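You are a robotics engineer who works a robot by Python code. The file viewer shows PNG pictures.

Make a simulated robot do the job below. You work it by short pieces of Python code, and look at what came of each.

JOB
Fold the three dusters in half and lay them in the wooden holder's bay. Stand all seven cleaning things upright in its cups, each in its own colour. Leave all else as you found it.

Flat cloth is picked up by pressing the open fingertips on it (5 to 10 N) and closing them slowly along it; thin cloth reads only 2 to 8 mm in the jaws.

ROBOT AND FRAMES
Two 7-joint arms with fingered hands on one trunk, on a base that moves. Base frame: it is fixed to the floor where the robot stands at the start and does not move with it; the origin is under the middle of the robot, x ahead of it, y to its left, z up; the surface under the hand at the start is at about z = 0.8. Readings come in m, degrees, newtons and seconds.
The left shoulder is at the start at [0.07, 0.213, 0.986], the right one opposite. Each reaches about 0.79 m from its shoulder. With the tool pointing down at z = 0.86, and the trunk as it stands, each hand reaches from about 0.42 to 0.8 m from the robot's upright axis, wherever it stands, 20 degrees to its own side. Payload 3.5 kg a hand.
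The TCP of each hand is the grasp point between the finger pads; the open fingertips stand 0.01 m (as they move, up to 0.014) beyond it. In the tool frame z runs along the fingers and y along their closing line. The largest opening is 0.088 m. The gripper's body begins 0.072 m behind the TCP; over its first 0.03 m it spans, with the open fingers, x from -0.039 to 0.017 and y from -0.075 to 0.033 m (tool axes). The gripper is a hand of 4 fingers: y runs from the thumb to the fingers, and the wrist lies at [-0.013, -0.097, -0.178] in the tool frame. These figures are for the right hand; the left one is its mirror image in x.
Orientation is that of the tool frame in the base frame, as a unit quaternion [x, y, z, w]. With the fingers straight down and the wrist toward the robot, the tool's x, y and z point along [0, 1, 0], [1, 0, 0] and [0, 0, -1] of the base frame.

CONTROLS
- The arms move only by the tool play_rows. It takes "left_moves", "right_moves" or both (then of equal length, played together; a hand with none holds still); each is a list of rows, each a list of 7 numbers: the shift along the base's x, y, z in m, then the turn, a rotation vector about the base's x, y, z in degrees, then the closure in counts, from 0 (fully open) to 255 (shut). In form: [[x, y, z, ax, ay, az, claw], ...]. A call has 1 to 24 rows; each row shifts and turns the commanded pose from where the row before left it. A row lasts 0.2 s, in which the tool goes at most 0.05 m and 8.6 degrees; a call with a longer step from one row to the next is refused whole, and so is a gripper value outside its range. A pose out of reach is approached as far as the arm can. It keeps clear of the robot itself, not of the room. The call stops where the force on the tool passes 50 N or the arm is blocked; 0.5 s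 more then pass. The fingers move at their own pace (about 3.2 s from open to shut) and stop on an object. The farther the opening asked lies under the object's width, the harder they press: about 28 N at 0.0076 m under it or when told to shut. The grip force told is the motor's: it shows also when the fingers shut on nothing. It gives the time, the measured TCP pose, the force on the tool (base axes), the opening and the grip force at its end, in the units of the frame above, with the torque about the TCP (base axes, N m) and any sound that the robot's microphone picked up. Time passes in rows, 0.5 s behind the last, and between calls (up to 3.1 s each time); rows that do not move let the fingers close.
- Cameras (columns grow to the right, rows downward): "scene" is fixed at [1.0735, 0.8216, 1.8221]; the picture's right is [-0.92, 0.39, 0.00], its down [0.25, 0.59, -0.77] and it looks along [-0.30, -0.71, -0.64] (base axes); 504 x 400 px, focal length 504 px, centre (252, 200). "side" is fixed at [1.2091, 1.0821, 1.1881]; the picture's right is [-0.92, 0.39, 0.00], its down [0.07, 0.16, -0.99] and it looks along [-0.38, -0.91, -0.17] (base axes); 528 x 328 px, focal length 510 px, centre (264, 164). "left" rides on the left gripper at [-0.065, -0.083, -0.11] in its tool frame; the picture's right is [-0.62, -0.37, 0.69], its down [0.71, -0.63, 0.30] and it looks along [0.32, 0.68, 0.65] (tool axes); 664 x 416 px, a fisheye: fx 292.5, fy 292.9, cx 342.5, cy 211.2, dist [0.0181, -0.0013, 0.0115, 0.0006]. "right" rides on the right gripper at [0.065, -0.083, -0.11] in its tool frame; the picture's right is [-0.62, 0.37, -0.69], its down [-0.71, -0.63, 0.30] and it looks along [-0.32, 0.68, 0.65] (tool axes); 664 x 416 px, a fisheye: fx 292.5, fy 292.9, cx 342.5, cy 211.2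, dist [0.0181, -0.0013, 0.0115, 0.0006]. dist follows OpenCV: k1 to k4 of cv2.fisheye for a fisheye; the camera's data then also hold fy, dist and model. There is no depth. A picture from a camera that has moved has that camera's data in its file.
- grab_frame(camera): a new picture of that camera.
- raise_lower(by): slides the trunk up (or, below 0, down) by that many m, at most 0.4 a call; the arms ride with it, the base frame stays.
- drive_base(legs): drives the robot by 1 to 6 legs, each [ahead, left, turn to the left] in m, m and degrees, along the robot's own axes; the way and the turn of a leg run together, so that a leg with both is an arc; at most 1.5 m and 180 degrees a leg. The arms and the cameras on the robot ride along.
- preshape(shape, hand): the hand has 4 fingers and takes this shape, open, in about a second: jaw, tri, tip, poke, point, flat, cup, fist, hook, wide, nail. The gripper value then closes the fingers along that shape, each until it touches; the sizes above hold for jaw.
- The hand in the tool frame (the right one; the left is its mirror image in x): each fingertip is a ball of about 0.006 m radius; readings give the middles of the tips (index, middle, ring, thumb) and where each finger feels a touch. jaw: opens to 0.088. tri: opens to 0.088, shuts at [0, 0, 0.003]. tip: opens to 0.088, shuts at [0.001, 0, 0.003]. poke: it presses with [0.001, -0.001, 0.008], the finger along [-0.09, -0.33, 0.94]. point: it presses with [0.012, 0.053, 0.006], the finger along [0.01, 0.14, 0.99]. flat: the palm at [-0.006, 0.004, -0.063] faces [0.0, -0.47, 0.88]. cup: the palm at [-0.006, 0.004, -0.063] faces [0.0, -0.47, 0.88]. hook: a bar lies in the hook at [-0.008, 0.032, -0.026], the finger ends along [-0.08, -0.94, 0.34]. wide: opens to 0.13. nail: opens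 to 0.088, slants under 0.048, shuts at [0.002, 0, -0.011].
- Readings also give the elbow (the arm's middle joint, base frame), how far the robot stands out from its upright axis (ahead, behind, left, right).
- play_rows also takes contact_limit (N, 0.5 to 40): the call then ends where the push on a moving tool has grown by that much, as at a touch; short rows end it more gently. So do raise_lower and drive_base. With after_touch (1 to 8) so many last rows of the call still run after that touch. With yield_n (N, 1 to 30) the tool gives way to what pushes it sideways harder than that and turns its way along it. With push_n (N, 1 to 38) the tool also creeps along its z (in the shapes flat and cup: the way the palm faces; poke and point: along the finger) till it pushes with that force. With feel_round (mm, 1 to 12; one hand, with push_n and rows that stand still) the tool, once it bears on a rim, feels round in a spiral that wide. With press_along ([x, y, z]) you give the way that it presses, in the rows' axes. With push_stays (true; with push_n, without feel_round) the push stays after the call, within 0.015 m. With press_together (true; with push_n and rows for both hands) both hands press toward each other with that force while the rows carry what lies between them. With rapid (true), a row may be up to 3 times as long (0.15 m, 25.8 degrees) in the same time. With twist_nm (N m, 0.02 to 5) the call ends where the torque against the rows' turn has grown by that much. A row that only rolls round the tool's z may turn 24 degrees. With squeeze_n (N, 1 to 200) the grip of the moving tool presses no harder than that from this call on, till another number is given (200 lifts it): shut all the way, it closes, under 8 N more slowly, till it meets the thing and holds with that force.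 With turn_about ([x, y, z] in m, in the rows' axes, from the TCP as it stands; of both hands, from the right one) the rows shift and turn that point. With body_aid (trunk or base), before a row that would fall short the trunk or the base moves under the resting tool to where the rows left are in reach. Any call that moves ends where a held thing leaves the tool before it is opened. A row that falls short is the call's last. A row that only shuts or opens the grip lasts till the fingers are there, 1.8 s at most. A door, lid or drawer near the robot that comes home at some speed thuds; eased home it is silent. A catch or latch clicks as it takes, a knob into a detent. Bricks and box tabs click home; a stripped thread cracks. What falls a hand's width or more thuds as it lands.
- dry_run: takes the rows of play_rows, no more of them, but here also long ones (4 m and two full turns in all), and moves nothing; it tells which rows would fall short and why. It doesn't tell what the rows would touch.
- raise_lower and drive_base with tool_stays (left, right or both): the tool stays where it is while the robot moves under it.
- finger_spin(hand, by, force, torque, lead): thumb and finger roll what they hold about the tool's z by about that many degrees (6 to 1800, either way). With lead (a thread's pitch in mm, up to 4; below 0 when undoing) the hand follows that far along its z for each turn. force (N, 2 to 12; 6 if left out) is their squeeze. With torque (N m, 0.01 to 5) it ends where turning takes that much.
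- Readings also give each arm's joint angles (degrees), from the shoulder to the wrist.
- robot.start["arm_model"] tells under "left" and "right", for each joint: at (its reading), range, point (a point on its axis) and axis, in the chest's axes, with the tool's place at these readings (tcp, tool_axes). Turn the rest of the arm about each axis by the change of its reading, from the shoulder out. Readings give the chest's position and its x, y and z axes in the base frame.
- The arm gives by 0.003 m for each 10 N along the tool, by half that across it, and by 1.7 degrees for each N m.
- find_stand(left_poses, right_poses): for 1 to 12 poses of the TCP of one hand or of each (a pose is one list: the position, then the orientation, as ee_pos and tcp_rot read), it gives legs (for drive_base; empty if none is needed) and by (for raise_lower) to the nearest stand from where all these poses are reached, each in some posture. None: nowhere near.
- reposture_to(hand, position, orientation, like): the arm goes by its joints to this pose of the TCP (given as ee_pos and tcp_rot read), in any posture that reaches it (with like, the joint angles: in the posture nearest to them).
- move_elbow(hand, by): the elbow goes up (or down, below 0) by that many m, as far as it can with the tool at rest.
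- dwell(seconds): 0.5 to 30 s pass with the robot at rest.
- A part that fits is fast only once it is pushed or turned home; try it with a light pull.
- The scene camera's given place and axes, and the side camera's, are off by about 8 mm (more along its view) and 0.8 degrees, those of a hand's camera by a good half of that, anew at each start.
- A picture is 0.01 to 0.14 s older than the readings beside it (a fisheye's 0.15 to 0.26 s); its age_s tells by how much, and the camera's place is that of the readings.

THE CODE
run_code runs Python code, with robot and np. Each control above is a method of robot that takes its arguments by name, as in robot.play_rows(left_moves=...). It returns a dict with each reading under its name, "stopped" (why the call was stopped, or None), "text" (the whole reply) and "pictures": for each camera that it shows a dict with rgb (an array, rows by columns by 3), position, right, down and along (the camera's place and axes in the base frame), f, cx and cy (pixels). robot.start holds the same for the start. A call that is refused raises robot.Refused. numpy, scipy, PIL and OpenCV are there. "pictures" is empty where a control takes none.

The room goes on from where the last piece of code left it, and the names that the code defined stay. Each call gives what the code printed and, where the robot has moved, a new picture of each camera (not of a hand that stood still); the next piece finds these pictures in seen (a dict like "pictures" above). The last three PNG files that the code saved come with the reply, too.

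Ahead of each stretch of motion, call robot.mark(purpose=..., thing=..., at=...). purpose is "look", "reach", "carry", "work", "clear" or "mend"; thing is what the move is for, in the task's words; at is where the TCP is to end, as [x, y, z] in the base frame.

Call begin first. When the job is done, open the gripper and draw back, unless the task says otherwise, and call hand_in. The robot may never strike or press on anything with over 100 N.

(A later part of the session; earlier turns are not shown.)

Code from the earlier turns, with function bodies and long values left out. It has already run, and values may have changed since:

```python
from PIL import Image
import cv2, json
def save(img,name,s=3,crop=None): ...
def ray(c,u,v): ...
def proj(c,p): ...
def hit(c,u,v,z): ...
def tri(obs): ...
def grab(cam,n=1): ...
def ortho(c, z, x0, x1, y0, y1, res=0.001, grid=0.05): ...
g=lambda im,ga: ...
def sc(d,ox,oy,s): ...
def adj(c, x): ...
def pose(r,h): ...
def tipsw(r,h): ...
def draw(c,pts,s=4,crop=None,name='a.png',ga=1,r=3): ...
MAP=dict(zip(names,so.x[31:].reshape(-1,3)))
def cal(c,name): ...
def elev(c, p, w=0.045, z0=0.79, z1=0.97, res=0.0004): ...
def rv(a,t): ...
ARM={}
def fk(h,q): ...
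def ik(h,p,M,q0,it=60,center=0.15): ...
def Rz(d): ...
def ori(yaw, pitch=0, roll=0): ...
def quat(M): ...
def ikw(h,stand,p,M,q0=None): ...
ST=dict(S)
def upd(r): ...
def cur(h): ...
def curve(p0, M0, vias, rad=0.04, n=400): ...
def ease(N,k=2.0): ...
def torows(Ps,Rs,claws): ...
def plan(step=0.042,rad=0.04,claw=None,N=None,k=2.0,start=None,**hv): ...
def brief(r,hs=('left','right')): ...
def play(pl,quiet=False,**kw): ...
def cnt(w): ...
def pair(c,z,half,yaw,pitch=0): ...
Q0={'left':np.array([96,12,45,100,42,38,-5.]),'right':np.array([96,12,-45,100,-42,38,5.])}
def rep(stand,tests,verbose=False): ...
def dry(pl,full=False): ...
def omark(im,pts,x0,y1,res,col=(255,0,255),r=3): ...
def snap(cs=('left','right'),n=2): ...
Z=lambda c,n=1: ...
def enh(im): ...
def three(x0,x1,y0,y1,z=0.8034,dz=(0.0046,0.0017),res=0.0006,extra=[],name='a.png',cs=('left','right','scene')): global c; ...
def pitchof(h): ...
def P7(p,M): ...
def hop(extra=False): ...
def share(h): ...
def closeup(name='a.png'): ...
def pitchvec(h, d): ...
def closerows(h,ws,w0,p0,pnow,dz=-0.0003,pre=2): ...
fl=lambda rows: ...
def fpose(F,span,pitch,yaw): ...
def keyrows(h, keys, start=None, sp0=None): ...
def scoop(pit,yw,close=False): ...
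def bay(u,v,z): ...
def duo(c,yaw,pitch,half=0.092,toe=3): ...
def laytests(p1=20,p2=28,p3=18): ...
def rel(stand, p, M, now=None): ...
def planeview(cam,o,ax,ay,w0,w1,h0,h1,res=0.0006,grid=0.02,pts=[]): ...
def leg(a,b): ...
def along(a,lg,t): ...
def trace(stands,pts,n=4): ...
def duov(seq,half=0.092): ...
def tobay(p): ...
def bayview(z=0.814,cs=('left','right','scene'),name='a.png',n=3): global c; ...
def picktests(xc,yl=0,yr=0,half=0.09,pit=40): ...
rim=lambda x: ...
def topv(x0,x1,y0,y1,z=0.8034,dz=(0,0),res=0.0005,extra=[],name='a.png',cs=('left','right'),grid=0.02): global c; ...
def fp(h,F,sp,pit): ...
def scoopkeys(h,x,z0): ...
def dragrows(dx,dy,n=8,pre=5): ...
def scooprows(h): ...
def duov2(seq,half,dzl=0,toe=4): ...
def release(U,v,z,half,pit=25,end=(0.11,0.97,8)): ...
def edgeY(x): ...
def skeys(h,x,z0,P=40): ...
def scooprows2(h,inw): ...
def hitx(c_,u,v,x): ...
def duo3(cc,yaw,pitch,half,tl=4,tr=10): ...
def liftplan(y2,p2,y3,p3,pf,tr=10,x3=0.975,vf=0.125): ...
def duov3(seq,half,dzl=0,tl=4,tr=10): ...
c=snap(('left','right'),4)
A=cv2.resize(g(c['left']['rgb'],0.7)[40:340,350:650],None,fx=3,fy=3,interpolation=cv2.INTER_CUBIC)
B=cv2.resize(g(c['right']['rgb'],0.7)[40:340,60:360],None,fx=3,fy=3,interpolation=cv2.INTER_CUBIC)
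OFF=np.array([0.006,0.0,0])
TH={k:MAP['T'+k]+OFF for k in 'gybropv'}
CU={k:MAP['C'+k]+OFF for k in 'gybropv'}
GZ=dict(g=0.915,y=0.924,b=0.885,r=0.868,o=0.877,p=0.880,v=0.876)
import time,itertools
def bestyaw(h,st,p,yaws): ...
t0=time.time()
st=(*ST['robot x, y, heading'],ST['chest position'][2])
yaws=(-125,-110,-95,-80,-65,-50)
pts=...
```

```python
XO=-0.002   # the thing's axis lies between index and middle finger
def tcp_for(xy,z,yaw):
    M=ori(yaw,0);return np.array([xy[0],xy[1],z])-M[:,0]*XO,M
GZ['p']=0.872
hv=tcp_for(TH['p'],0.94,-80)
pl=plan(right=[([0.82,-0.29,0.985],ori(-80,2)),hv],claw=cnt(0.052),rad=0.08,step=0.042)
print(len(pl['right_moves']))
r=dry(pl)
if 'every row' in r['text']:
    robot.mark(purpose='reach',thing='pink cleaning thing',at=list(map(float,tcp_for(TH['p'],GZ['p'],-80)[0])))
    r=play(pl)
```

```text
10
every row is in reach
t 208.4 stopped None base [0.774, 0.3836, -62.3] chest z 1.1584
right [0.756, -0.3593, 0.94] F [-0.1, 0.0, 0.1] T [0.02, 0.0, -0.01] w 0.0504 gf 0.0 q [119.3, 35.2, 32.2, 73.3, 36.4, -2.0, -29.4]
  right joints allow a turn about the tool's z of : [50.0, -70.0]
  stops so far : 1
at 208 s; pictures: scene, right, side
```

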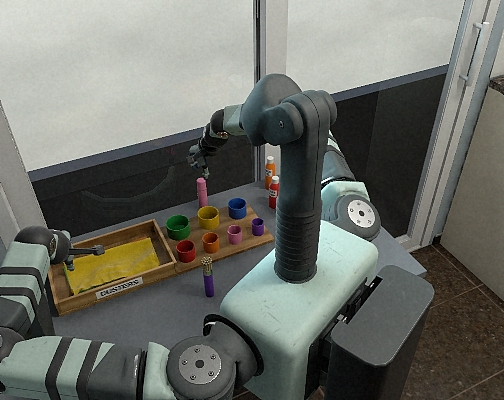

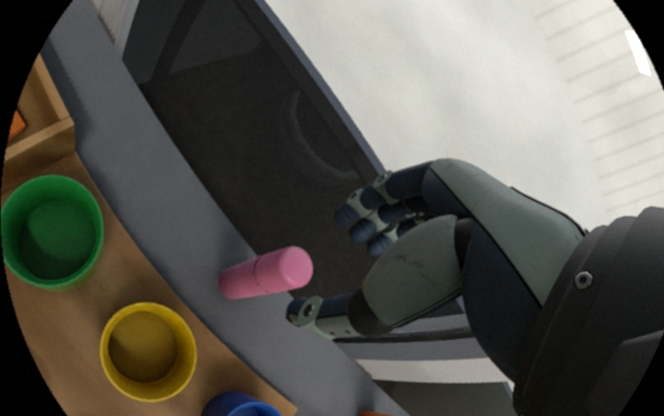

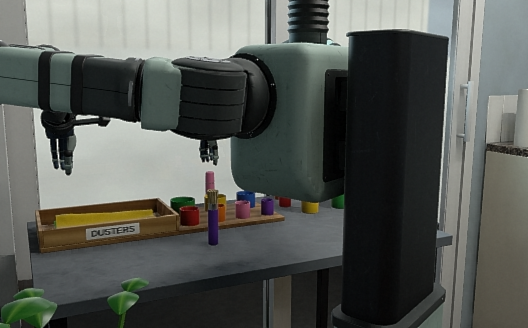

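```python
from scipy.optimize import minimize,least_squares
from scipy.ndimage import map_coordinates,gaussian_filter
from scipy.spatial import ConvexHull
def vcam(cam,p,f=1600,W=600,H=800):
    o=np.array(cam['position']);a=np.array(p)-o;a/=np.linalg.norm(a);r_=np.cross(a,[0,0,1]);r_/=np.linalg.norm(r_);d=np.cross(a,r_)
    u,v=np.meshgrid(np.arange(W)+0.5,np.arange(H)+0.5)
    P=o+a+((u-W/2)/f)[...,None]*r_+((v-H/2)/f)[...,None]*d
    uv=proj(cam,P).astype(np.float32)
    return dict(rgb=cv2.remap(cam['rgb'],uv[...,0]-0.5,uv[...,1]-0.5,cv2.INTER_CUBIC),position=o,right=r_,down=d,along=a,f=f,cx=W/2,cy=H/2)
def circ(p,r,ax=(0,0,1),n=72):
    ax=np.array(ax,float);ax/=np.linalg.norm(ax);e1=np.cross([0,1,0],ax);e1/=np.linalg.norm(e1);e2=np.cross(ax,e1);t=np.linspace(0,2*np.pi,n,endpoint=False)
    return np.array(p)+r*(np.cos(t)[:,None]*e1+np.sin(t)[:,None]*e2)
def hullpts(vc,base,prof,ax=(0,0,1),n=160):
    ax=np.array(ax,float);ax/=np.linalg.norm(ax)
    uv=np.vstack([proj(vc,circ(np.array(base)+ax*z,r,ax)) for z,r in prof]);h=uv[ConvexHull(uv).vertices]
    return resamp(h,n)
def resamp(h,n):
    h=np.vstack([h,h[:1]]);s=np.r_[0,np.cumsum(np.linalg.norm(np.diff(h,axis=0),axis=1))];t=np.linspace(0,s[-1],n,endpoint=False)
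    P=np.stack([np.interp(t,s,h[:,i]) for i in (0,1)],1);T=np.roll(P,-1,0)-np.roll(P,1,0);T/=np.linalg.norm(T,axis=1)[:,None]
    N=np.stack([T[:,1],-T[:,0]],1)
    if ((P-P.mean(0))*N).sum()<0: N=-N
    return P,N
def chroma(im):
    x=im.astype(np.float32)+12;return x/x.sum(2,keepdims=True)
def edges(img,P,N,rng=14,col=None):
    # strongest colour step along each outward normal
    s=np.arange(-rng,rng+1,1.0);X=P[:,None,:]+s[None,:,None]*N[:,None,:]
    pr=np.stack([map_coordinates(img[...,k],[X[...,1]-0.5,X[...,0]-0.5],order=1,mode='nearest') for k in range(img.shape[2])],-1)
    gd=np.gradient(pr,axis=1);m=np.linalg.norm(gd,axis=2) if col is None else np.maximum(-(gd@col),0)
    i=m.argmax(1);ok=(i>0)&(i<len(s)-1)
    return P+s[i][:,None]*N,m.max(1)*ok
def fitcurve(vc,fn,x0,img,it=(30,16,10,8),prior=None,col=None,mask=None):
    x=np.array(x0,float)
    for rng in it:
        P,N=fn(x);E,w=edges(img,P,N,rng,col);w=np.clip(w/np.percentile(w,70),0,1)
        if mask is not None: w=w*mask(E)
        def res(y):
            P2,N2=fn(y,600);j=np.linalg.norm(E[:,None]-P2[None],axis=2).argmin(1)
            r_=w*((E-P2[j])*N2[j]).sum(1)
            return r_ if prior is None else np.r_[r_,(y-x0)*prior]
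        x=least_squares(res,x,loss='soft_l1' if rng>10 else 'cauchy',f_scale=1.5,x_scale=0.001,diff_step=None,jac=lambda y:np.stack([(res(y+d*3e-4)-res(y-d*3e-4))/6e-4 for d in np.eye(len(y))],1),max_nfev=15).x
    return x,E,w
def feat(vc,s=3):
    im=vc['rgb'].astype(np.float32);return np.dstack([gaussian_filter(im[...,k],s) for k in range(3)])
def show(vc,curves,E=None,w=None,ga=0.75):
    im=np.ascontiguousarray(g(vc['rgb'],ga))
    for P in curves:
        for q in P[::2]: cv2.circle(im,(int(q[0]),int(q[1])),1,(0,255,255),-1)
    if E is not None:
        for q,k in zip(E,w):
            if k>0.3: cv2.circle(im,(int(q[0]),int(q[1])),1,(0,0,0),-1)
    return im
c=snap(('right',),6);R_=c['right']
vc=vcam(R_,[*TH['p'][:2],0.855])
H=0.0986
prof=lambda r:[(0,r),(H-0.004,r),(H,r-0.004)]
fn=lambda x,n=160:hullpts(vc,x[:3],prof(x[3]),n=n)
x,E,w=fitcurve(vc,fn,[*TH['p'][:2],0.802,0.0135],feat(vc),prior=np.array([0,0,1000,0]))
print(x.round(4))
ims=[show(vc,[fn(x)[0]],E,w)]
OD=dict(g=0.068,y=0.062,b=0.055,r=0.050,o=0.046,p=0.041,v=0.036)
for k in 'gy':
    vc=vcam(R_,[*CU[k][:2],0.84]);ims.append(show(vc,[proj(vc,circ(CU[k],OD[k]/2,n=160)),proj(vc,circ([*CU[k][:2],0.812],OD[k]/2,n=160))]))
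Image.fromarray(np.hstack(ims)).save('a.png')
```

```text
[ 0.7585 -0.3598  0.8136  0.0133]
at 208 s; pictures: a.png
```

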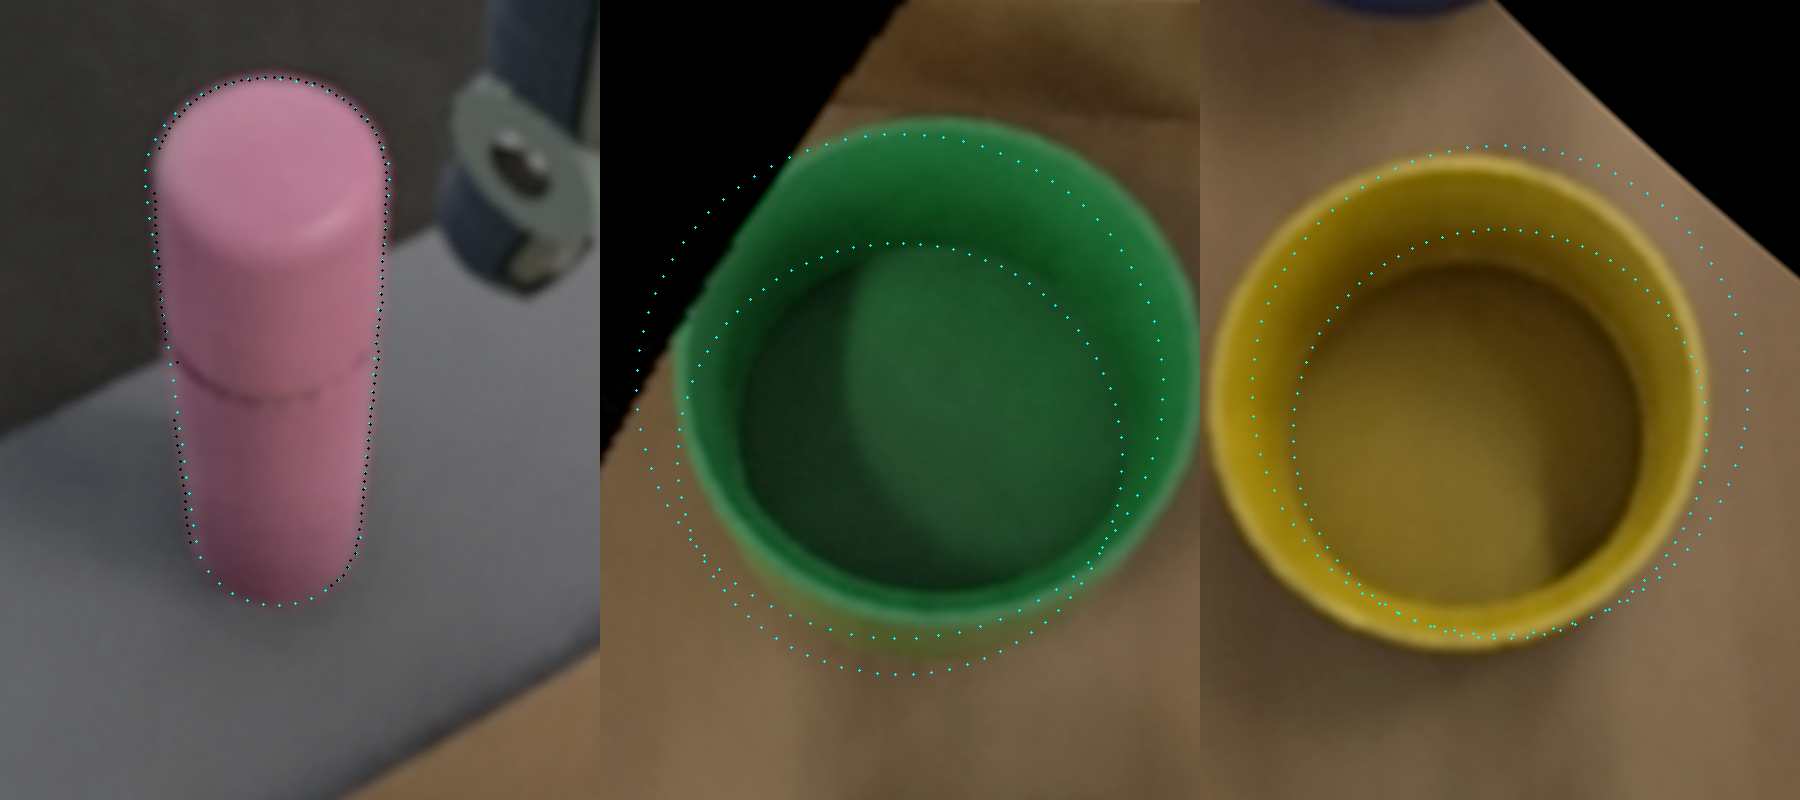

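```python
print(cur('right')[0],ST['time_s'])
c=snap(('right','side','scene'),6);R_=c['right']
vc=vcam(R_,[*TH['p'][:2],0.855])
ims=[]
for z0 in (0.802,):
    fn=lambda x,n=160:hullpts(vc,[x[0],x[1],z0],[(0,x[3]),(x[2]-0.003,x[3]),(x[2],x[3]-0.003)],n=n)
    x,E,w=fitcurve(vc,fn,[0.755,-0.365,0.102,0.014],feat(vc))
    print(z0,x.round(4));ims.append(show(vc,[fn(x)[0]],E,w))
def fitrim(cam,k,p0,z=0.852,free=False):
    vc=vcam(cam,[*p0[:2],0.845],f=min(1600*0.21/ (OD[k]/0.05) /0.21*np.linalg.norm(np.array(p0)-cam['position'])/0.2,3000))
    fn=lambda x,n=160:resamp(proj(vc,circ([x[0],x[1],z],x[2],n=120)),n)
    im=feat(vc,2.5)
    x,E,w=fitcurve(vc,fn,[*p0[:2],OD[k]/2],im,it=(20,12,8))
    return x,show(vc,[fn(x)[0]],E,w)
for k in 'gy':
    x,im=fitrim(R_,k,CU[k]+[0.001,-0.005,0]);print(k,x.round(4),(x[:2]-MAP['C'+k][:2]).round(4));ims.append(im)
Image.fromarray(np.hstack(ims)).save('a.png')
draw(c['side'],[MAP['Tp'],MAP['Tp']+[0,0,0.005],*tipsw(ST,'right')],s=12,crop=(170,120,250,210),name='b.png')
```

```text
[ 0.756  -0.3593  0.94  ] 208.4
0.802 [ 0.7563 -0.3643  0.1025  0.0138]
g [ 0.867  -0.2649  0.0336] [ 0.0093 -0.0054]
y [ 0.7715 -0.2695  0.0304] [ 0.0079 -0.0059]
at 208 s; pictures: a.png, b.png
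```

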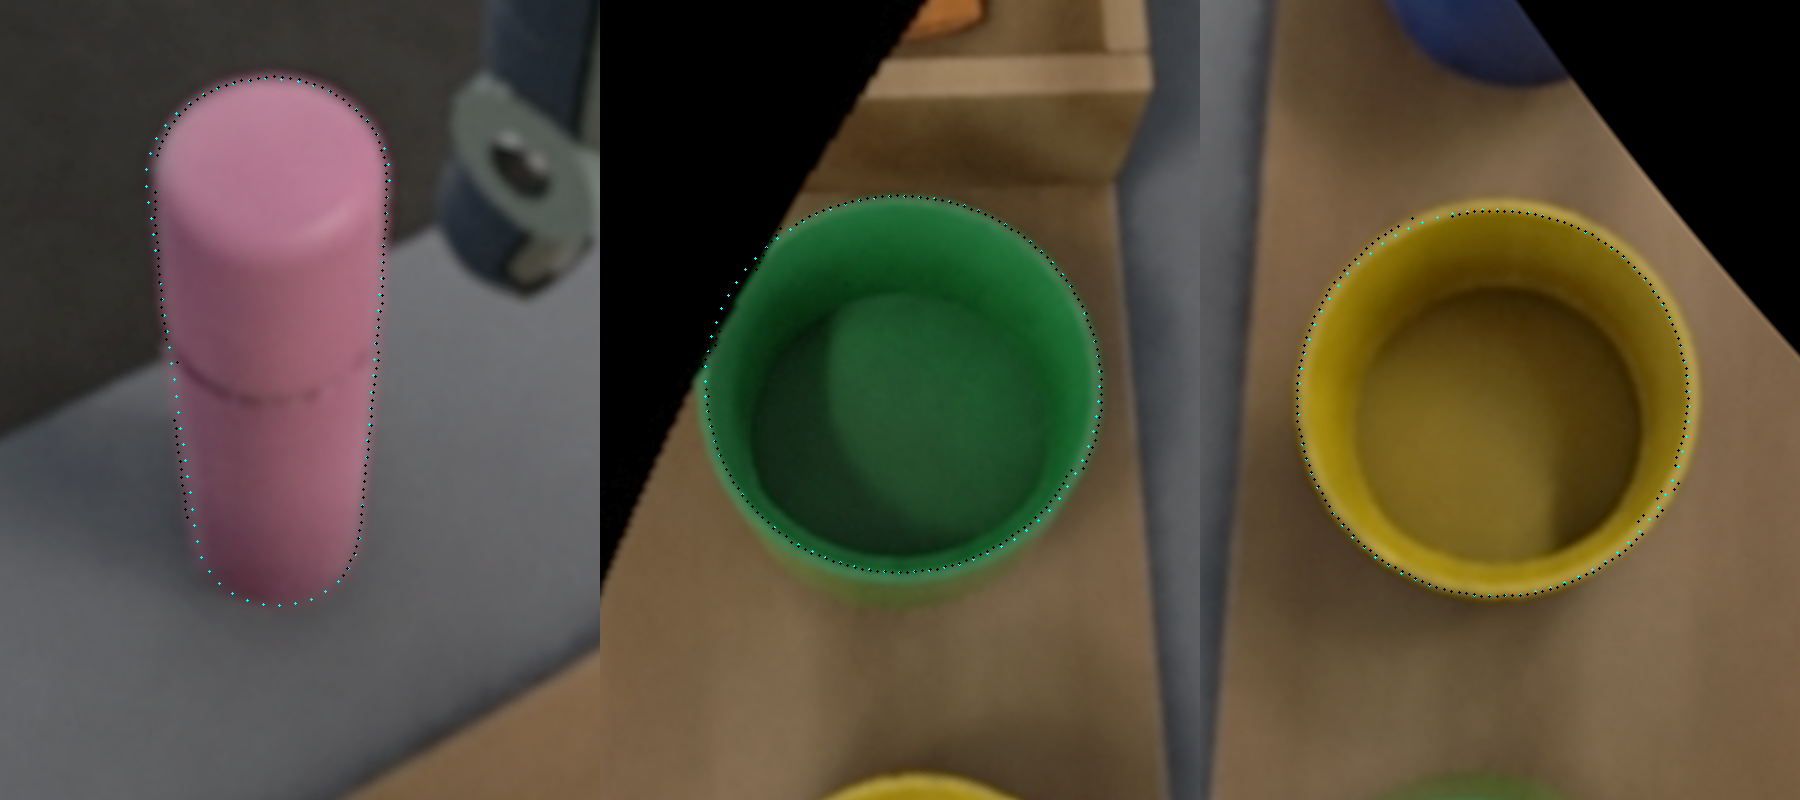

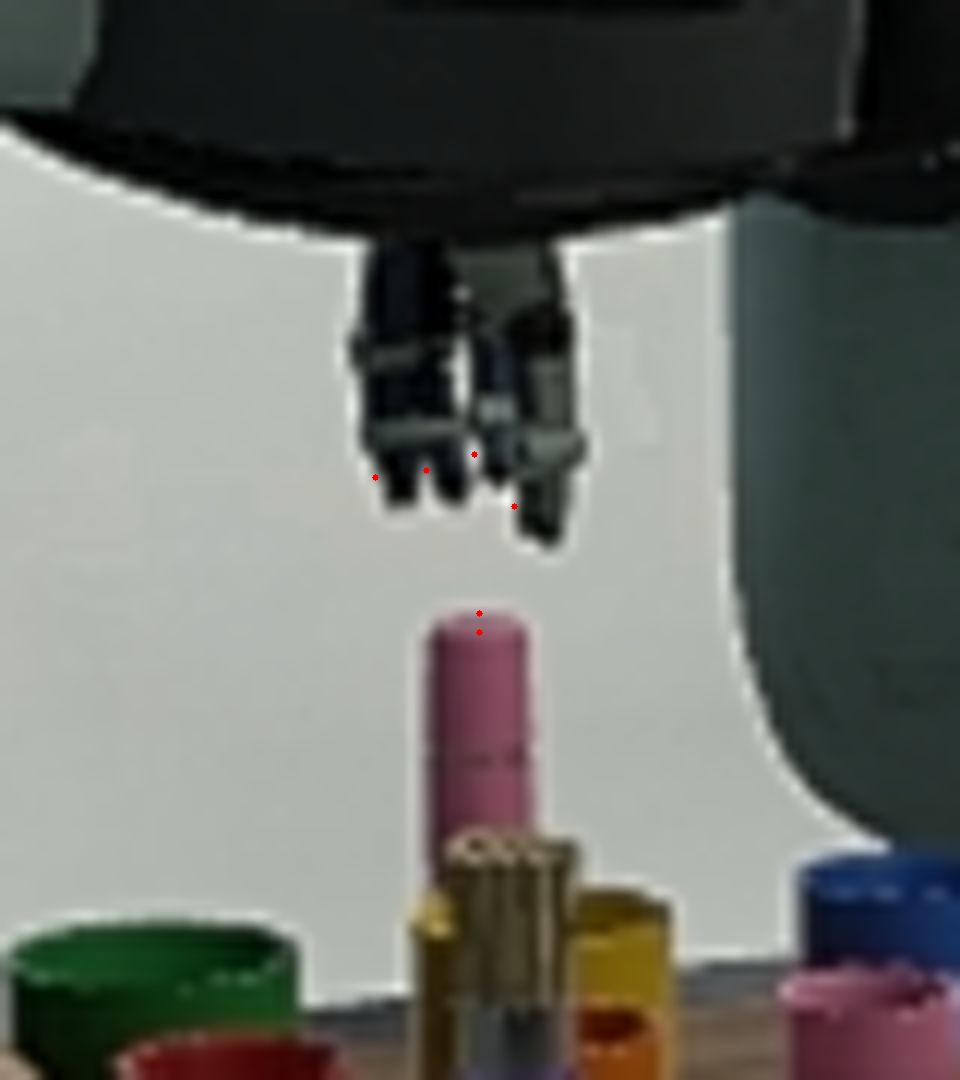

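```python
OFF=np.array([0.008,-0.0055,0])
TH={k:MAP['T'+k]+OFF for k in 'gybropv'};CU={k:MAP['C'+k]+OFF for k in 'gybropv'}
TH['p'][:2]=[0.7563,-0.3643]
GZ=dict(g=0.917,y=0.925,b=0.895,r=0.877,o=0.887,p=0.869,v=0.890)
def tipview(cam,name=None):
    tp=tipsw(ST,'right');vc=vcam(cam,cur('right')[0],f=1400,W=800,H=800);cv=[]
    for t in tp:
        d=t-vc['position'];cv.append(proj(vc,circ(t,0.006,d,60)))
    im=show(vc,cv)
    if name: Image.fromarray(im).save(name)
    return im
tipview(R_,'b.png')
gp=tcp_for(TH['p'],GZ['p'],-80)
def pickrows(gp,w0,w1,step=0.022):
    # down round the thing; the fingers begin to close in the last rows
    pl=plan(right=[(gp[0]*[1,1,0]+[0,0,cur('right')[0][2]-0.02],gp[1]),gp],claw=cnt(w0),step=step,rad=0.02)
    pl['right_moves'][-1][6]=cnt(w1);return pl
pl=pickrows(gp,0.052,0.044)
print(np.round(pl['right_moves'],4))
r=dry(pl)
```

```text
[[  0.0008  -0.0017  -0.0071  -0.0071   0.0815   0.0464 104.3182]
 [  0.0014  -0.0028  -0.0175  -0.0128   0.1468   0.0836 104.3182]
 [  0.0001  -0.0002  -0.0211   0.       0.       0.     104.3182]
 [  0.       0.      -0.0179   0.       0.       0.     104.3182]
 [  0.       0.      -0.0074   0.       0.       0.     127.5   ]]
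every row is in reach
at 208 s; pictures: scene, side, b.png
```

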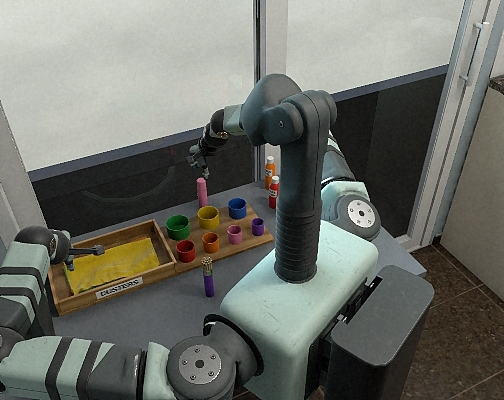

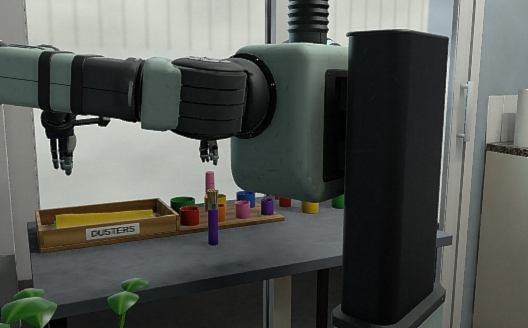

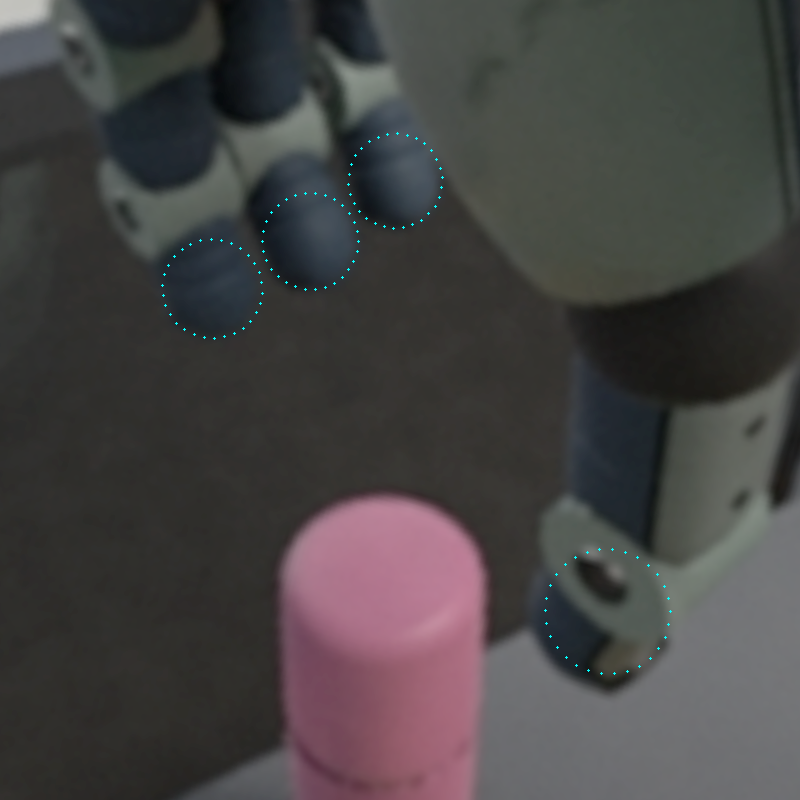

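```python
pl['right_moves']+=Z(255,2)
robot.mark(purpose='reach',thing='pink cleaning thing',at=list(map(float,gp[0])))
r=play(pl,squeeze_n=10)
print(ST['right_fingertips'],r.get('right_touch'))
c=snap(('right',),1);c=snap(('right','side'),4);R_=c['right']
vc=vcam(R_,[*TH['p'][:2],0.855],f=1100)
fn=lambda x,n=160:hullpts(vc,[x[0],x[1],0.802],[(0,x[3]),(x[2]-0.003,x[3]),(x[2],x[3]-0.003)],n=n)
Image.fromarray(np.hstack([show(vc,[fn([0.7563,-0.3643,0.1025,0.0138])[0]]),cv2.resize(c['side']['rgb'][130:210,180:240],None,fx=10,fy=10,interpolation=cv2.INTER_CUBIC)])).save('a.png')
```

```text
t 211.7 stopped None base [0.774, 0.3836, -62.3] chest z 1.1573
right [0.7584, -0.364, 0.8693] F [-0.2, -0.1, 0.7] T [0.04, 0.01, 0.01] w 0.0196 gf 6.8 q [108.3, 33.9, 33.8, 67.8, 31.0, 1.3, -29.8]
  left_mean force : [-0.13, -0.13, -0.47]
  right_mean force : [-0.1, -0.16, 0.61]
  right_touch : [[0.0031, 0.0116, 0.0036], [-0.0076, 0.0118, 0.0044], None, [-0.0007, -0.0138, 0.003]]
  right joints allow a turn about the tool's z of : [50.0, -60.0]
  stops so far : 1
[[0.0051, 0.0146, 0.0031], [-0.0102, 0.0159, 0.0039], [-0.0231, 0.0108, 0.0009], [-0.0003, -0.0174, 0.0037]] [[0.0031, 0.0116, 0.0036], [-0.0076, 0.0118, 0.0044], None, [-0.0007, -0.0138, 0.003]]
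at 212 s; pictures: scene, right, side, a.png
```

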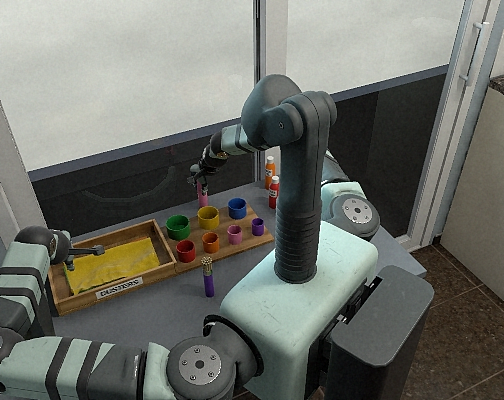

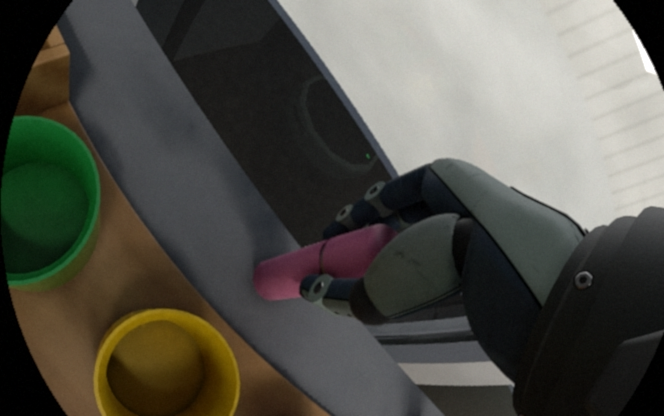

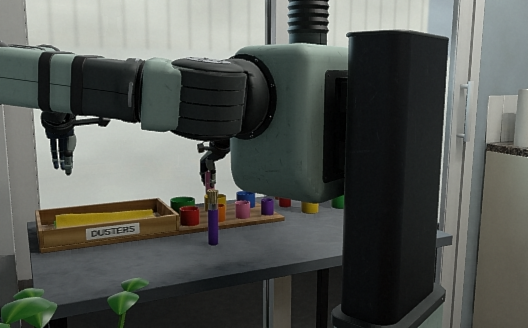

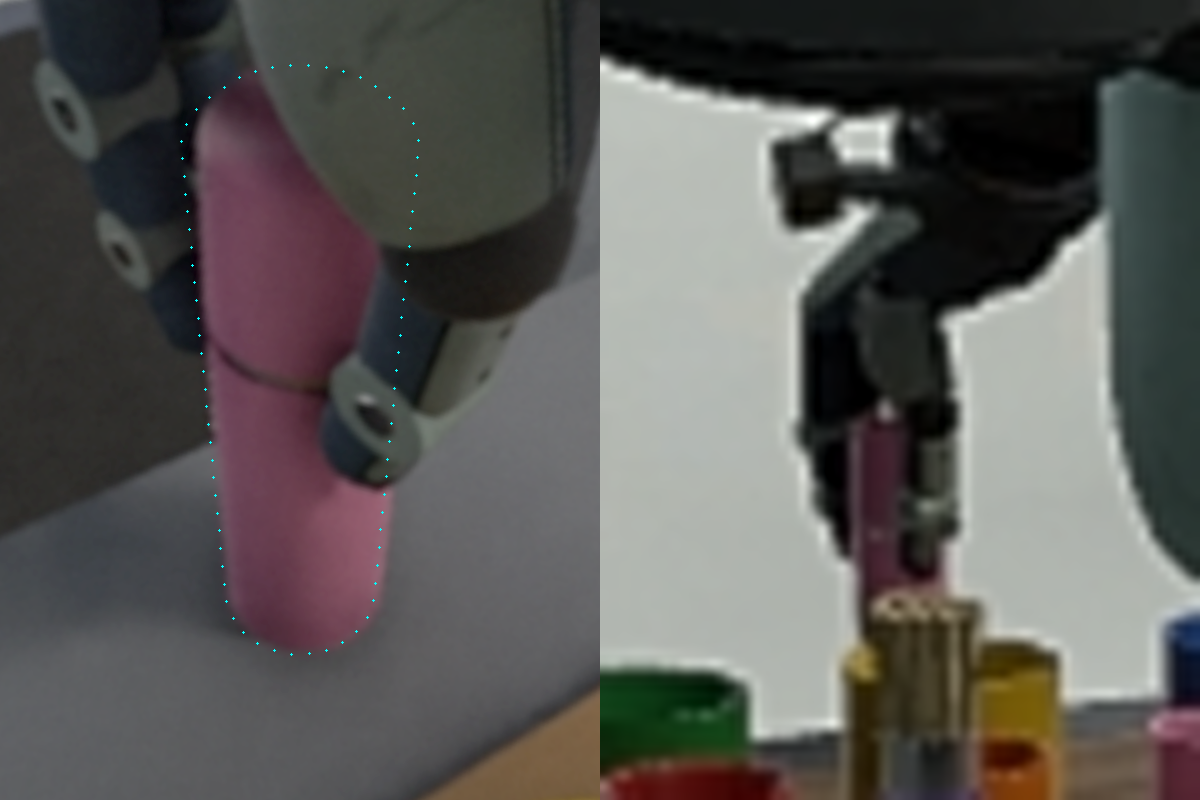

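```python
def hoverz(k,gap=0.014): return GZ[k]+0.852+gap-0.802
k='p';p0=cur('right')[0];hv=tcp_for(CU[k],hoverz(k),-80)
pl=plan(right=[([p0[0],p0[1]+0.002,0.955],None),([hv[0][0]+0.002,hv[0][1]-0.015,0.958],hv[1]),hv],claw=255,rad=0.045,step=0.034)
print(len(pl['right_moves']),(p0+np.cumsum(np.array(pl['right_moves'])[:,:3],0)).round(3))
r=dry(pl)
if 'every row' in r['text']:
    robot.mark(purpose='carry',thing='pink cleaning thing',at=list(map(float,tcp_for(CU[k],GZ[k]+0.012,-80)[0])))
    r=play(pl);print(ST['right_fingertips'],r.get('right_touch'))
    c=snap(('right',),1);c=snap(('right','side','scene'),5);R_=c['right']
    p,M=cur('right');b=p+M[:,0]*XO-[0,0,GZ[k]-0.802]
    vc=vcam(R_,b+[0,0,0.01],f=1300)
    Image.fromarray(np.hstack([show(vc,[hullpts(vc,b,[(0,0.0138),(0.1,0.0138)])[0],proj(vc,circ(CU[k],OD[k]/2,n=160))]),cv2.resize(c['side']['rgb'][150:230,210:270],None,fx=10,fy=10,interpolation=cv2.INTER_CUBIC)])).save('a.png')
```

```text
11 [[ 0.758 -0.364  0.88 ]
 [ 0.758 -0.363  0.907]
 [ 0.758 -0.359  0.934]
 [ 0.756 -0.343  0.951]
 [ 0.752 -0.317  0.956]
 [ 0.747 -0.286  0.956]
 [ 0.742 -0.255  0.957]
 [ 0.738 -0.224  0.957]
 [ 0.733 -0.193  0.957]
 [ 0.731 -0.176  0.942]
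 [ 0.73  -0.17   0.933]]
every row is in reach
t 214.8 stopped None base [0.774, 0.3836, -62.3] chest z 1.1584
right [0.7303, -0.1696, 0.9329] F [-0.1, 0.0, -0.5] T [0.01, -0.01, 0.0] w 0.0192 gf 6.5 q [138.4, 49.3, 29.6, 126.9, 52.4, 25.0, -7.6]
  right_touch : [[0.0023, 0.0109, 0.0037], [-0.0082, 0.0115, 0.0035], None, [-0.0006, -0.0148, 0.0034]]
  right joints allow a turn about the tool's z of : [220.0, -230.0]
  stops so far : 1
[[0.0051, 0.0146, 0.0031], [-0.0102, 0.0159, 0.0039], [-0.0231, 0.0108, 0.0009], [-0.0006, -0.0189, 0.0031]] [[0.0023, 0.0109, 0.0037], [-0.0082, 0.0115, 0.0035], None, [-0.0006, -0.0148, 0.0034]]
at 215 s; pictures: scene, right, side, a.png
```

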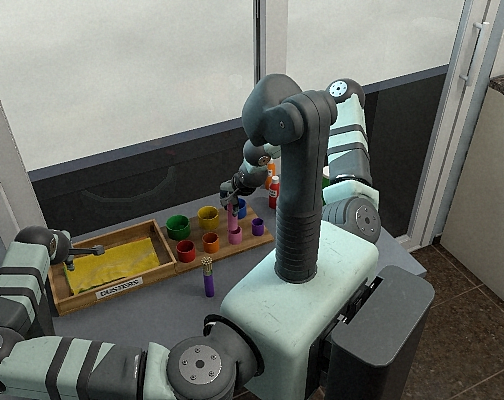

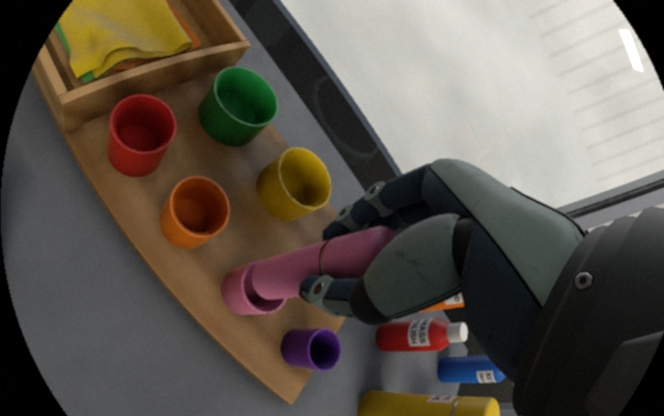

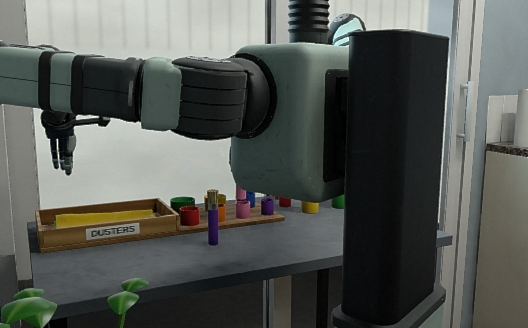

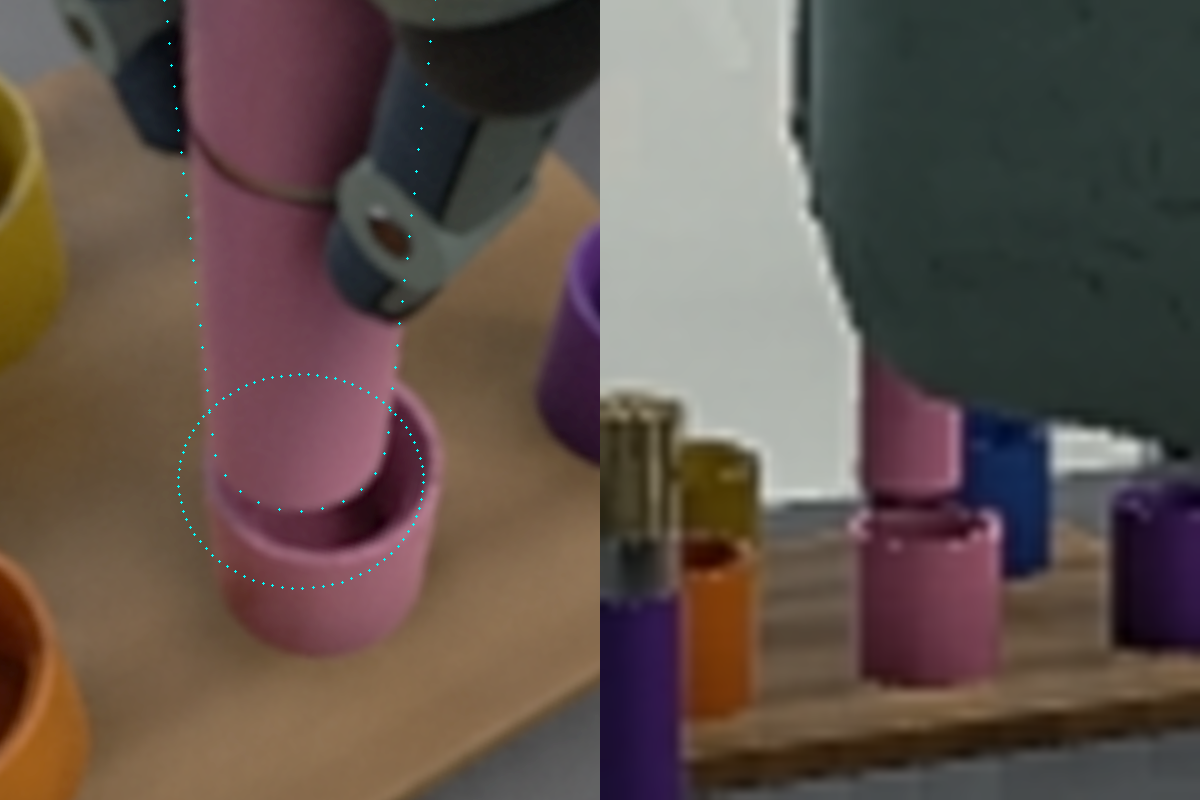

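```python
def colmask(vc,ref):
    # soft likeness in hue to the colour at ref pixel(s)
    ch=chroma(cv2.GaussianBlur(vc['rgb'],(0,0),2.5));return ch*400
def fitcup(cam,k,p0,dz=0,mask=None,free=False):
    D=np.linalg.norm(np.array(p0)-cam['position']);vc=vcam(cam,[*p0[:2],0.835],f=min(330*D/OD[k],4000),W=500,H=600)
    if free: fn=lambda x,n=160:hullpts(vc,[x[0],x[1],0.812+x[2]],[(0,OD[k]/2),(0.04,OD[k]/2)],n=n);x0=[*p0[:2],dz]
    else: fn=lambda x,n=160:hullpts(vc,[x[0],x[1],0.812+dz],[(0,x[2]),(0.04,x[2])],n=n);x0=[*p0[:2],OD[k]/2]
    im=np.dstack([colmask(vc,None),feat(vc,2.5)*0.35])
    x,E,w=fitcurve(vc,fn,x0,im,it=(30,16,10,8),mask=(lambda E:mask(vc,E)) if mask else None)
    return x,show(vc,[fn(x)[0]],E,w)
def notheld(b,r,h=0.1):
    def m(vc,E):
        P=hullpts(vc,b,[(0,r+0.002),(h,r+0.002)])[0].astype(np.float32)
        return np.array([cv2.pointPolygonTest(P,(float(e[0]),float(e[1])),False)<0 for e in E])*1.0
    return m
ims=[]
for k in 'pvorgy':
    x,im=fitcup(R_,k,CU[k]+[-0.004,-0.003,0],mask=notheld(b,0.0138) if k=='p' else None);print(k,x.round(4),(x[:2]-MAP['C'+k][:2]).round(4),OD[k]/2);ims.append(im)
Image.fromarray(np.vstack([np.hstack(ims[:3]),np.hstack(ims[3:])])).save('a.png');print(b)
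```

```text
p [ 0.7242 -0.1711  0.0189] [ 0.0042 -0.0063] 0.0205
v [ 0.6495 -0.1748  0.0169] [ 0.0029 -0.0065] 0.018
o [ 0.7973 -0.1673  0.0212] [ 0.004 -0.006] 0.023
r [ 0.8716 -0.1644  0.0238] [ 0.0047 -0.006 ] 0.025
g [ 0.8637 -0.268   0.0324] [ 0.0059 -0.0085] 0.034
y [ 0.7687 -0.2716  0.0297] [ 0.005  -0.0081] 0.031
[ 0.7283 -0.1699  0.8659]
at 215 s; pictures: a.png
```

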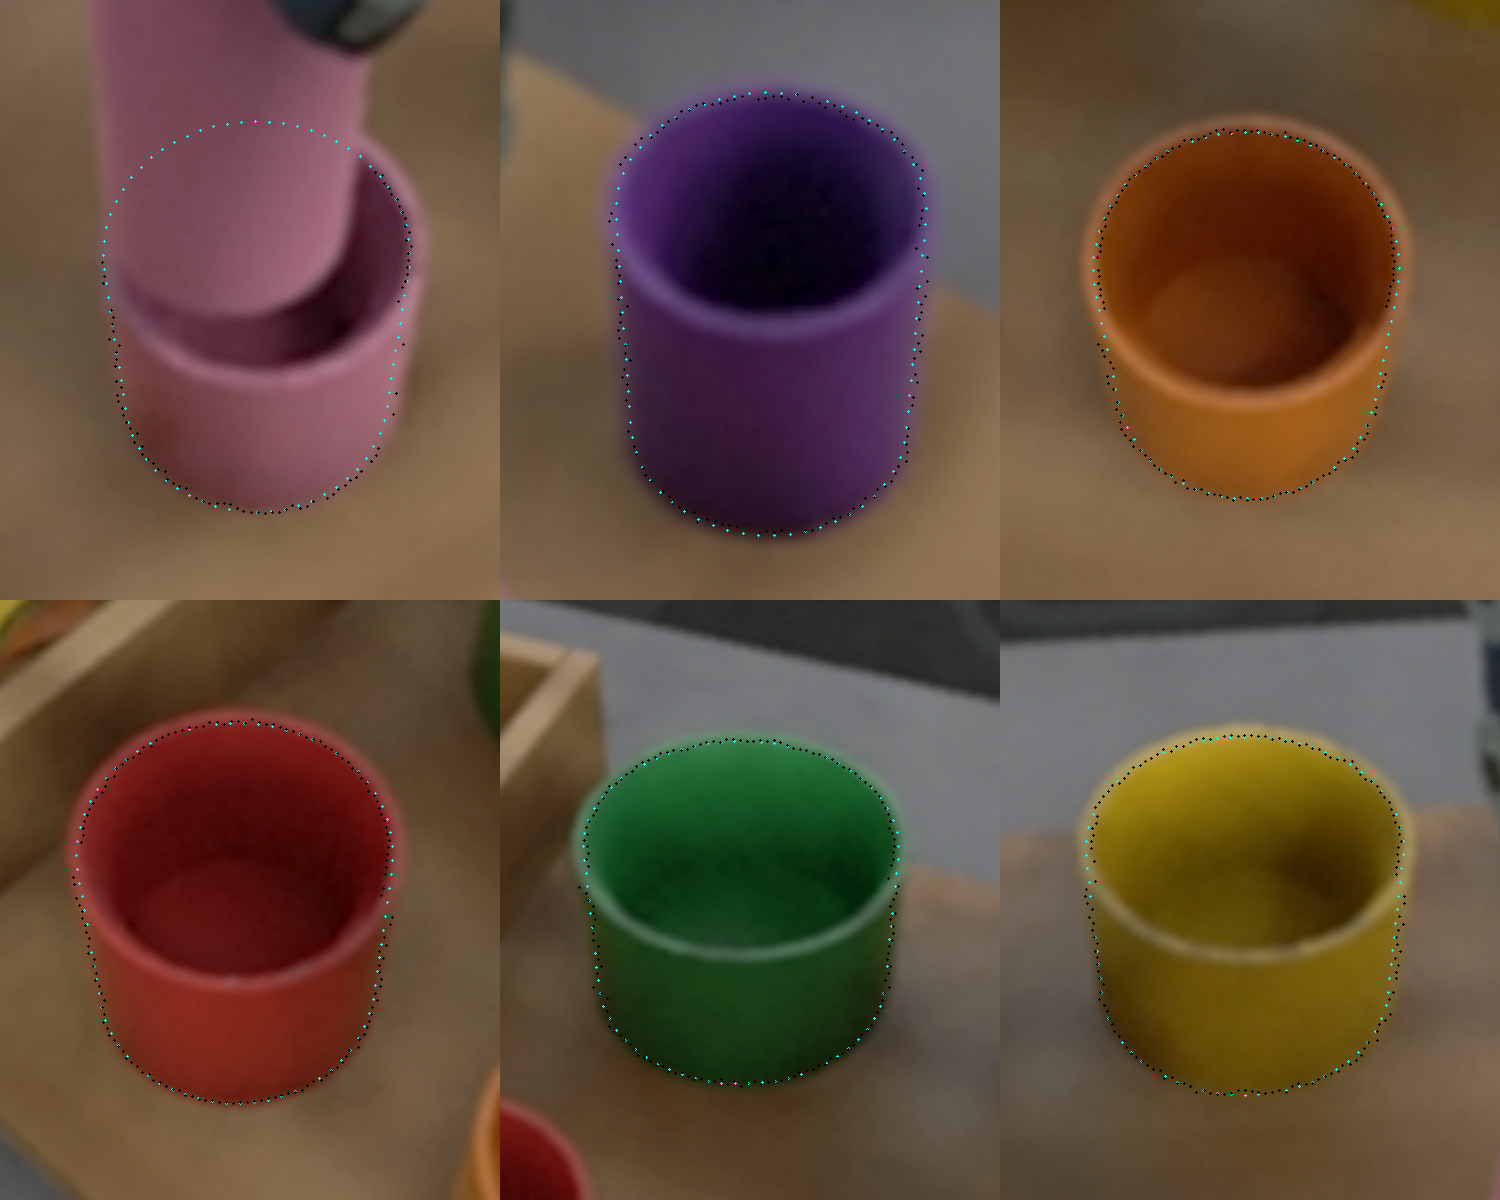

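```python
def lowerrows(dxy,zend,rot=(0,0,0)):
    z=cur('right')[0][2];D=z-zend
    rows=[[dxy[0]*0.6,dxy[1]*0.6,-0.002,*(np.array(rot)*0.6),255],[dxy[0]*0.4,dxy[1]*0.4,-0.004,*(np.array(rot)*0.4),255]]
    rest=D-0.006-0.009;n=int(np.ceil(rest/0.005))
    rows+=[[0,0,-rest/n,0,0,0,255]]*n+[[0,0,-0.003,0,0,0,255],[0,0,-0.002,0,0,0,255],[0,0,-0.002,0,0,0,255],[0,0,-0.002,0,0,0,255]]
    return {'right_moves':fl(rows)}
pl=lowerrows((-0.0045,-0.0012),0.877)
robot.mark(purpose='carry',thing='pink cleaning thing',at=[0.7258,-0.1708,0.88])
r=play(pl,contact_limit=3);print(ST['right_fingertips'],r.get('right_touch'))
```

```text
t 217.9 stopped stopped in row 13 (right hand): the force on the tool changed by as much as was asked; the commanded pose now lies on the row's line, as far along as the tool got base [0.774, 0.3836, -62.3] chest z 1.1588
right [0.7255, -0.1714, 0.8864] F [0.0, -0.1, 0.5] T [0.05, 0.0, 0.02] w 0.0194 gf 7.9 q [129.5, 50.7, 28.7, 124.4, 46.5, 32.1, -11.7]
  right_touch : [[0.0029, 0.0105, 0.002], [-0.0081, 0.0121, 0.0032], None, [0.0004, -0.0143, 0.0029]]
  right joints allow a turn about the tool's z of : [230.0, -230.0]
  stops so far : 1
  stopped in row 13 (right hand) : the force on the tool changed by as much as was asked; the commanded pose now lies on the row's line, as far along as the tool got
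[[0.0051, 0.0146, 0.0031], [-0.0093, 0.0163, 0.0028], [-0.0231, 0.0108, 0.0009], [0.0002, -0.0189, 0.0025]] [[0.0029, 0.0105, 0.002], [-0.0081, 0.0121, 0.0032], None, [0.0004, -0.0143, 0.0029]]
at 218 s; pictures: scene, right, side
```

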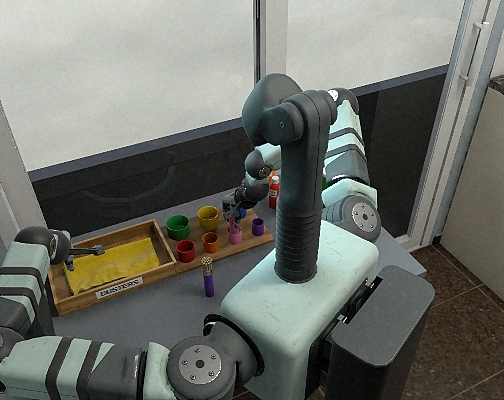

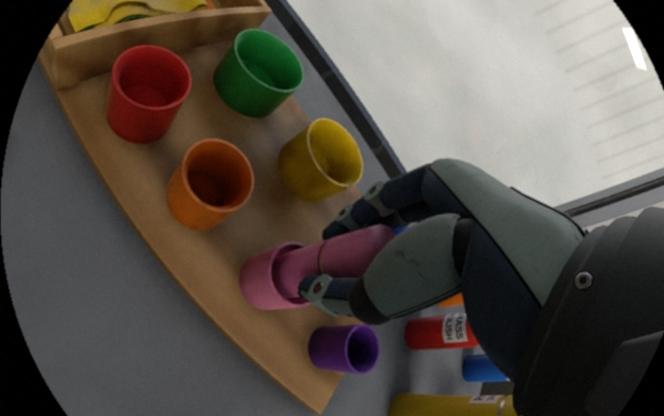

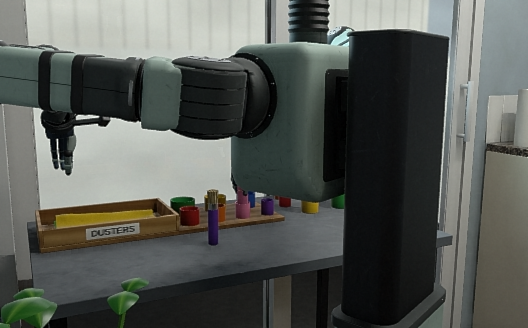

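```python
def nextrows(kdone,knext,yaw,wrel,wopen,zclear,ztrav=None,hz=None):
    p0,M0=cur('right');hz=hz or TH[knext][2]+0.04;hv=tcp_for(TH[knext],hz,yaw);zt=ztrav or max(zclear,hz)+0.012
    d=hv[0]-p0;d[2]=0;d/=np.linalg.norm(d)
    pl=plan(right=[([p0[0],p0[1],zclear+0.025],None),(np.r_[hv[0][:2]-d[:2]*0.05,zt],hv[1]),hv],claw=cnt(wopen),rad=0.035,step=0.042)
    P=p0+np.cumsum(np.array(pl['right_moves'])[:,:3],0)
    for row,q in zip(pl['right_moves'],P):
        if q[2]<zclear-0.01 and np.linalg.norm(q[:2]-p0[:2])<0.02: row[6]=cnt(wrel)
    pl['right_moves']=Z(cnt(wrel),1)+pl['right_moves'];return pl,P
pl,P=nextrows('p','y',-80,0.042,0.076,0.945,1.0)
print(P.round(3),[round(r[6]) for r in pl['right_moves']])
r=dry(pl)
if 'every row' in r['text']:
    robot.mark(purpose='clear',thing='pink cleaning thing',at=[0.7255,-0.1714,0.96])
    n=int((np.linalg.norm(P[:,:2]-cur('right')[0][:2],axis=1)<0.02).sum())+1
    robot.mark(purpose='reach',thing='yellow can',at=list(map(float,tcp_for(TH['y'],GZ['y'],-80)[0])))
    r=play(pl)
```

```text
[[ 0.726 -0.171  0.901]
 [ 0.725 -0.171  0.935]
 [ 0.714 -0.172  0.966]
 [ 0.681 -0.175  0.978]
 [ 0.641 -0.178  0.986]
 [ 0.602 -0.181  0.993]
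 [ 0.563 -0.184  0.997]
 [ 0.529 -0.187  0.99 ]
 [ 0.516 -0.188  0.987]] [133, 133, 133, 35, 35, 35, 35, 35, 35, 35]
every row is in reach
t 223.1 stopped None base [0.774, 0.3836, -62.3] chest z 1.1586
right [0.5154, -0.1879, 0.9868] F [0.1, -0.1, 0.2] T [0.03, 0.02, -0.02] w 0.0784 gf 0.0 q [123.9, 102.4, 80.1, 115.0, 81.5, 14.8, -63.2]
  right joints allow a turn about the tool's z of : [10.0, -60.0]
  stops so far : 1
at 223 s; pictures: scene, right, side
```

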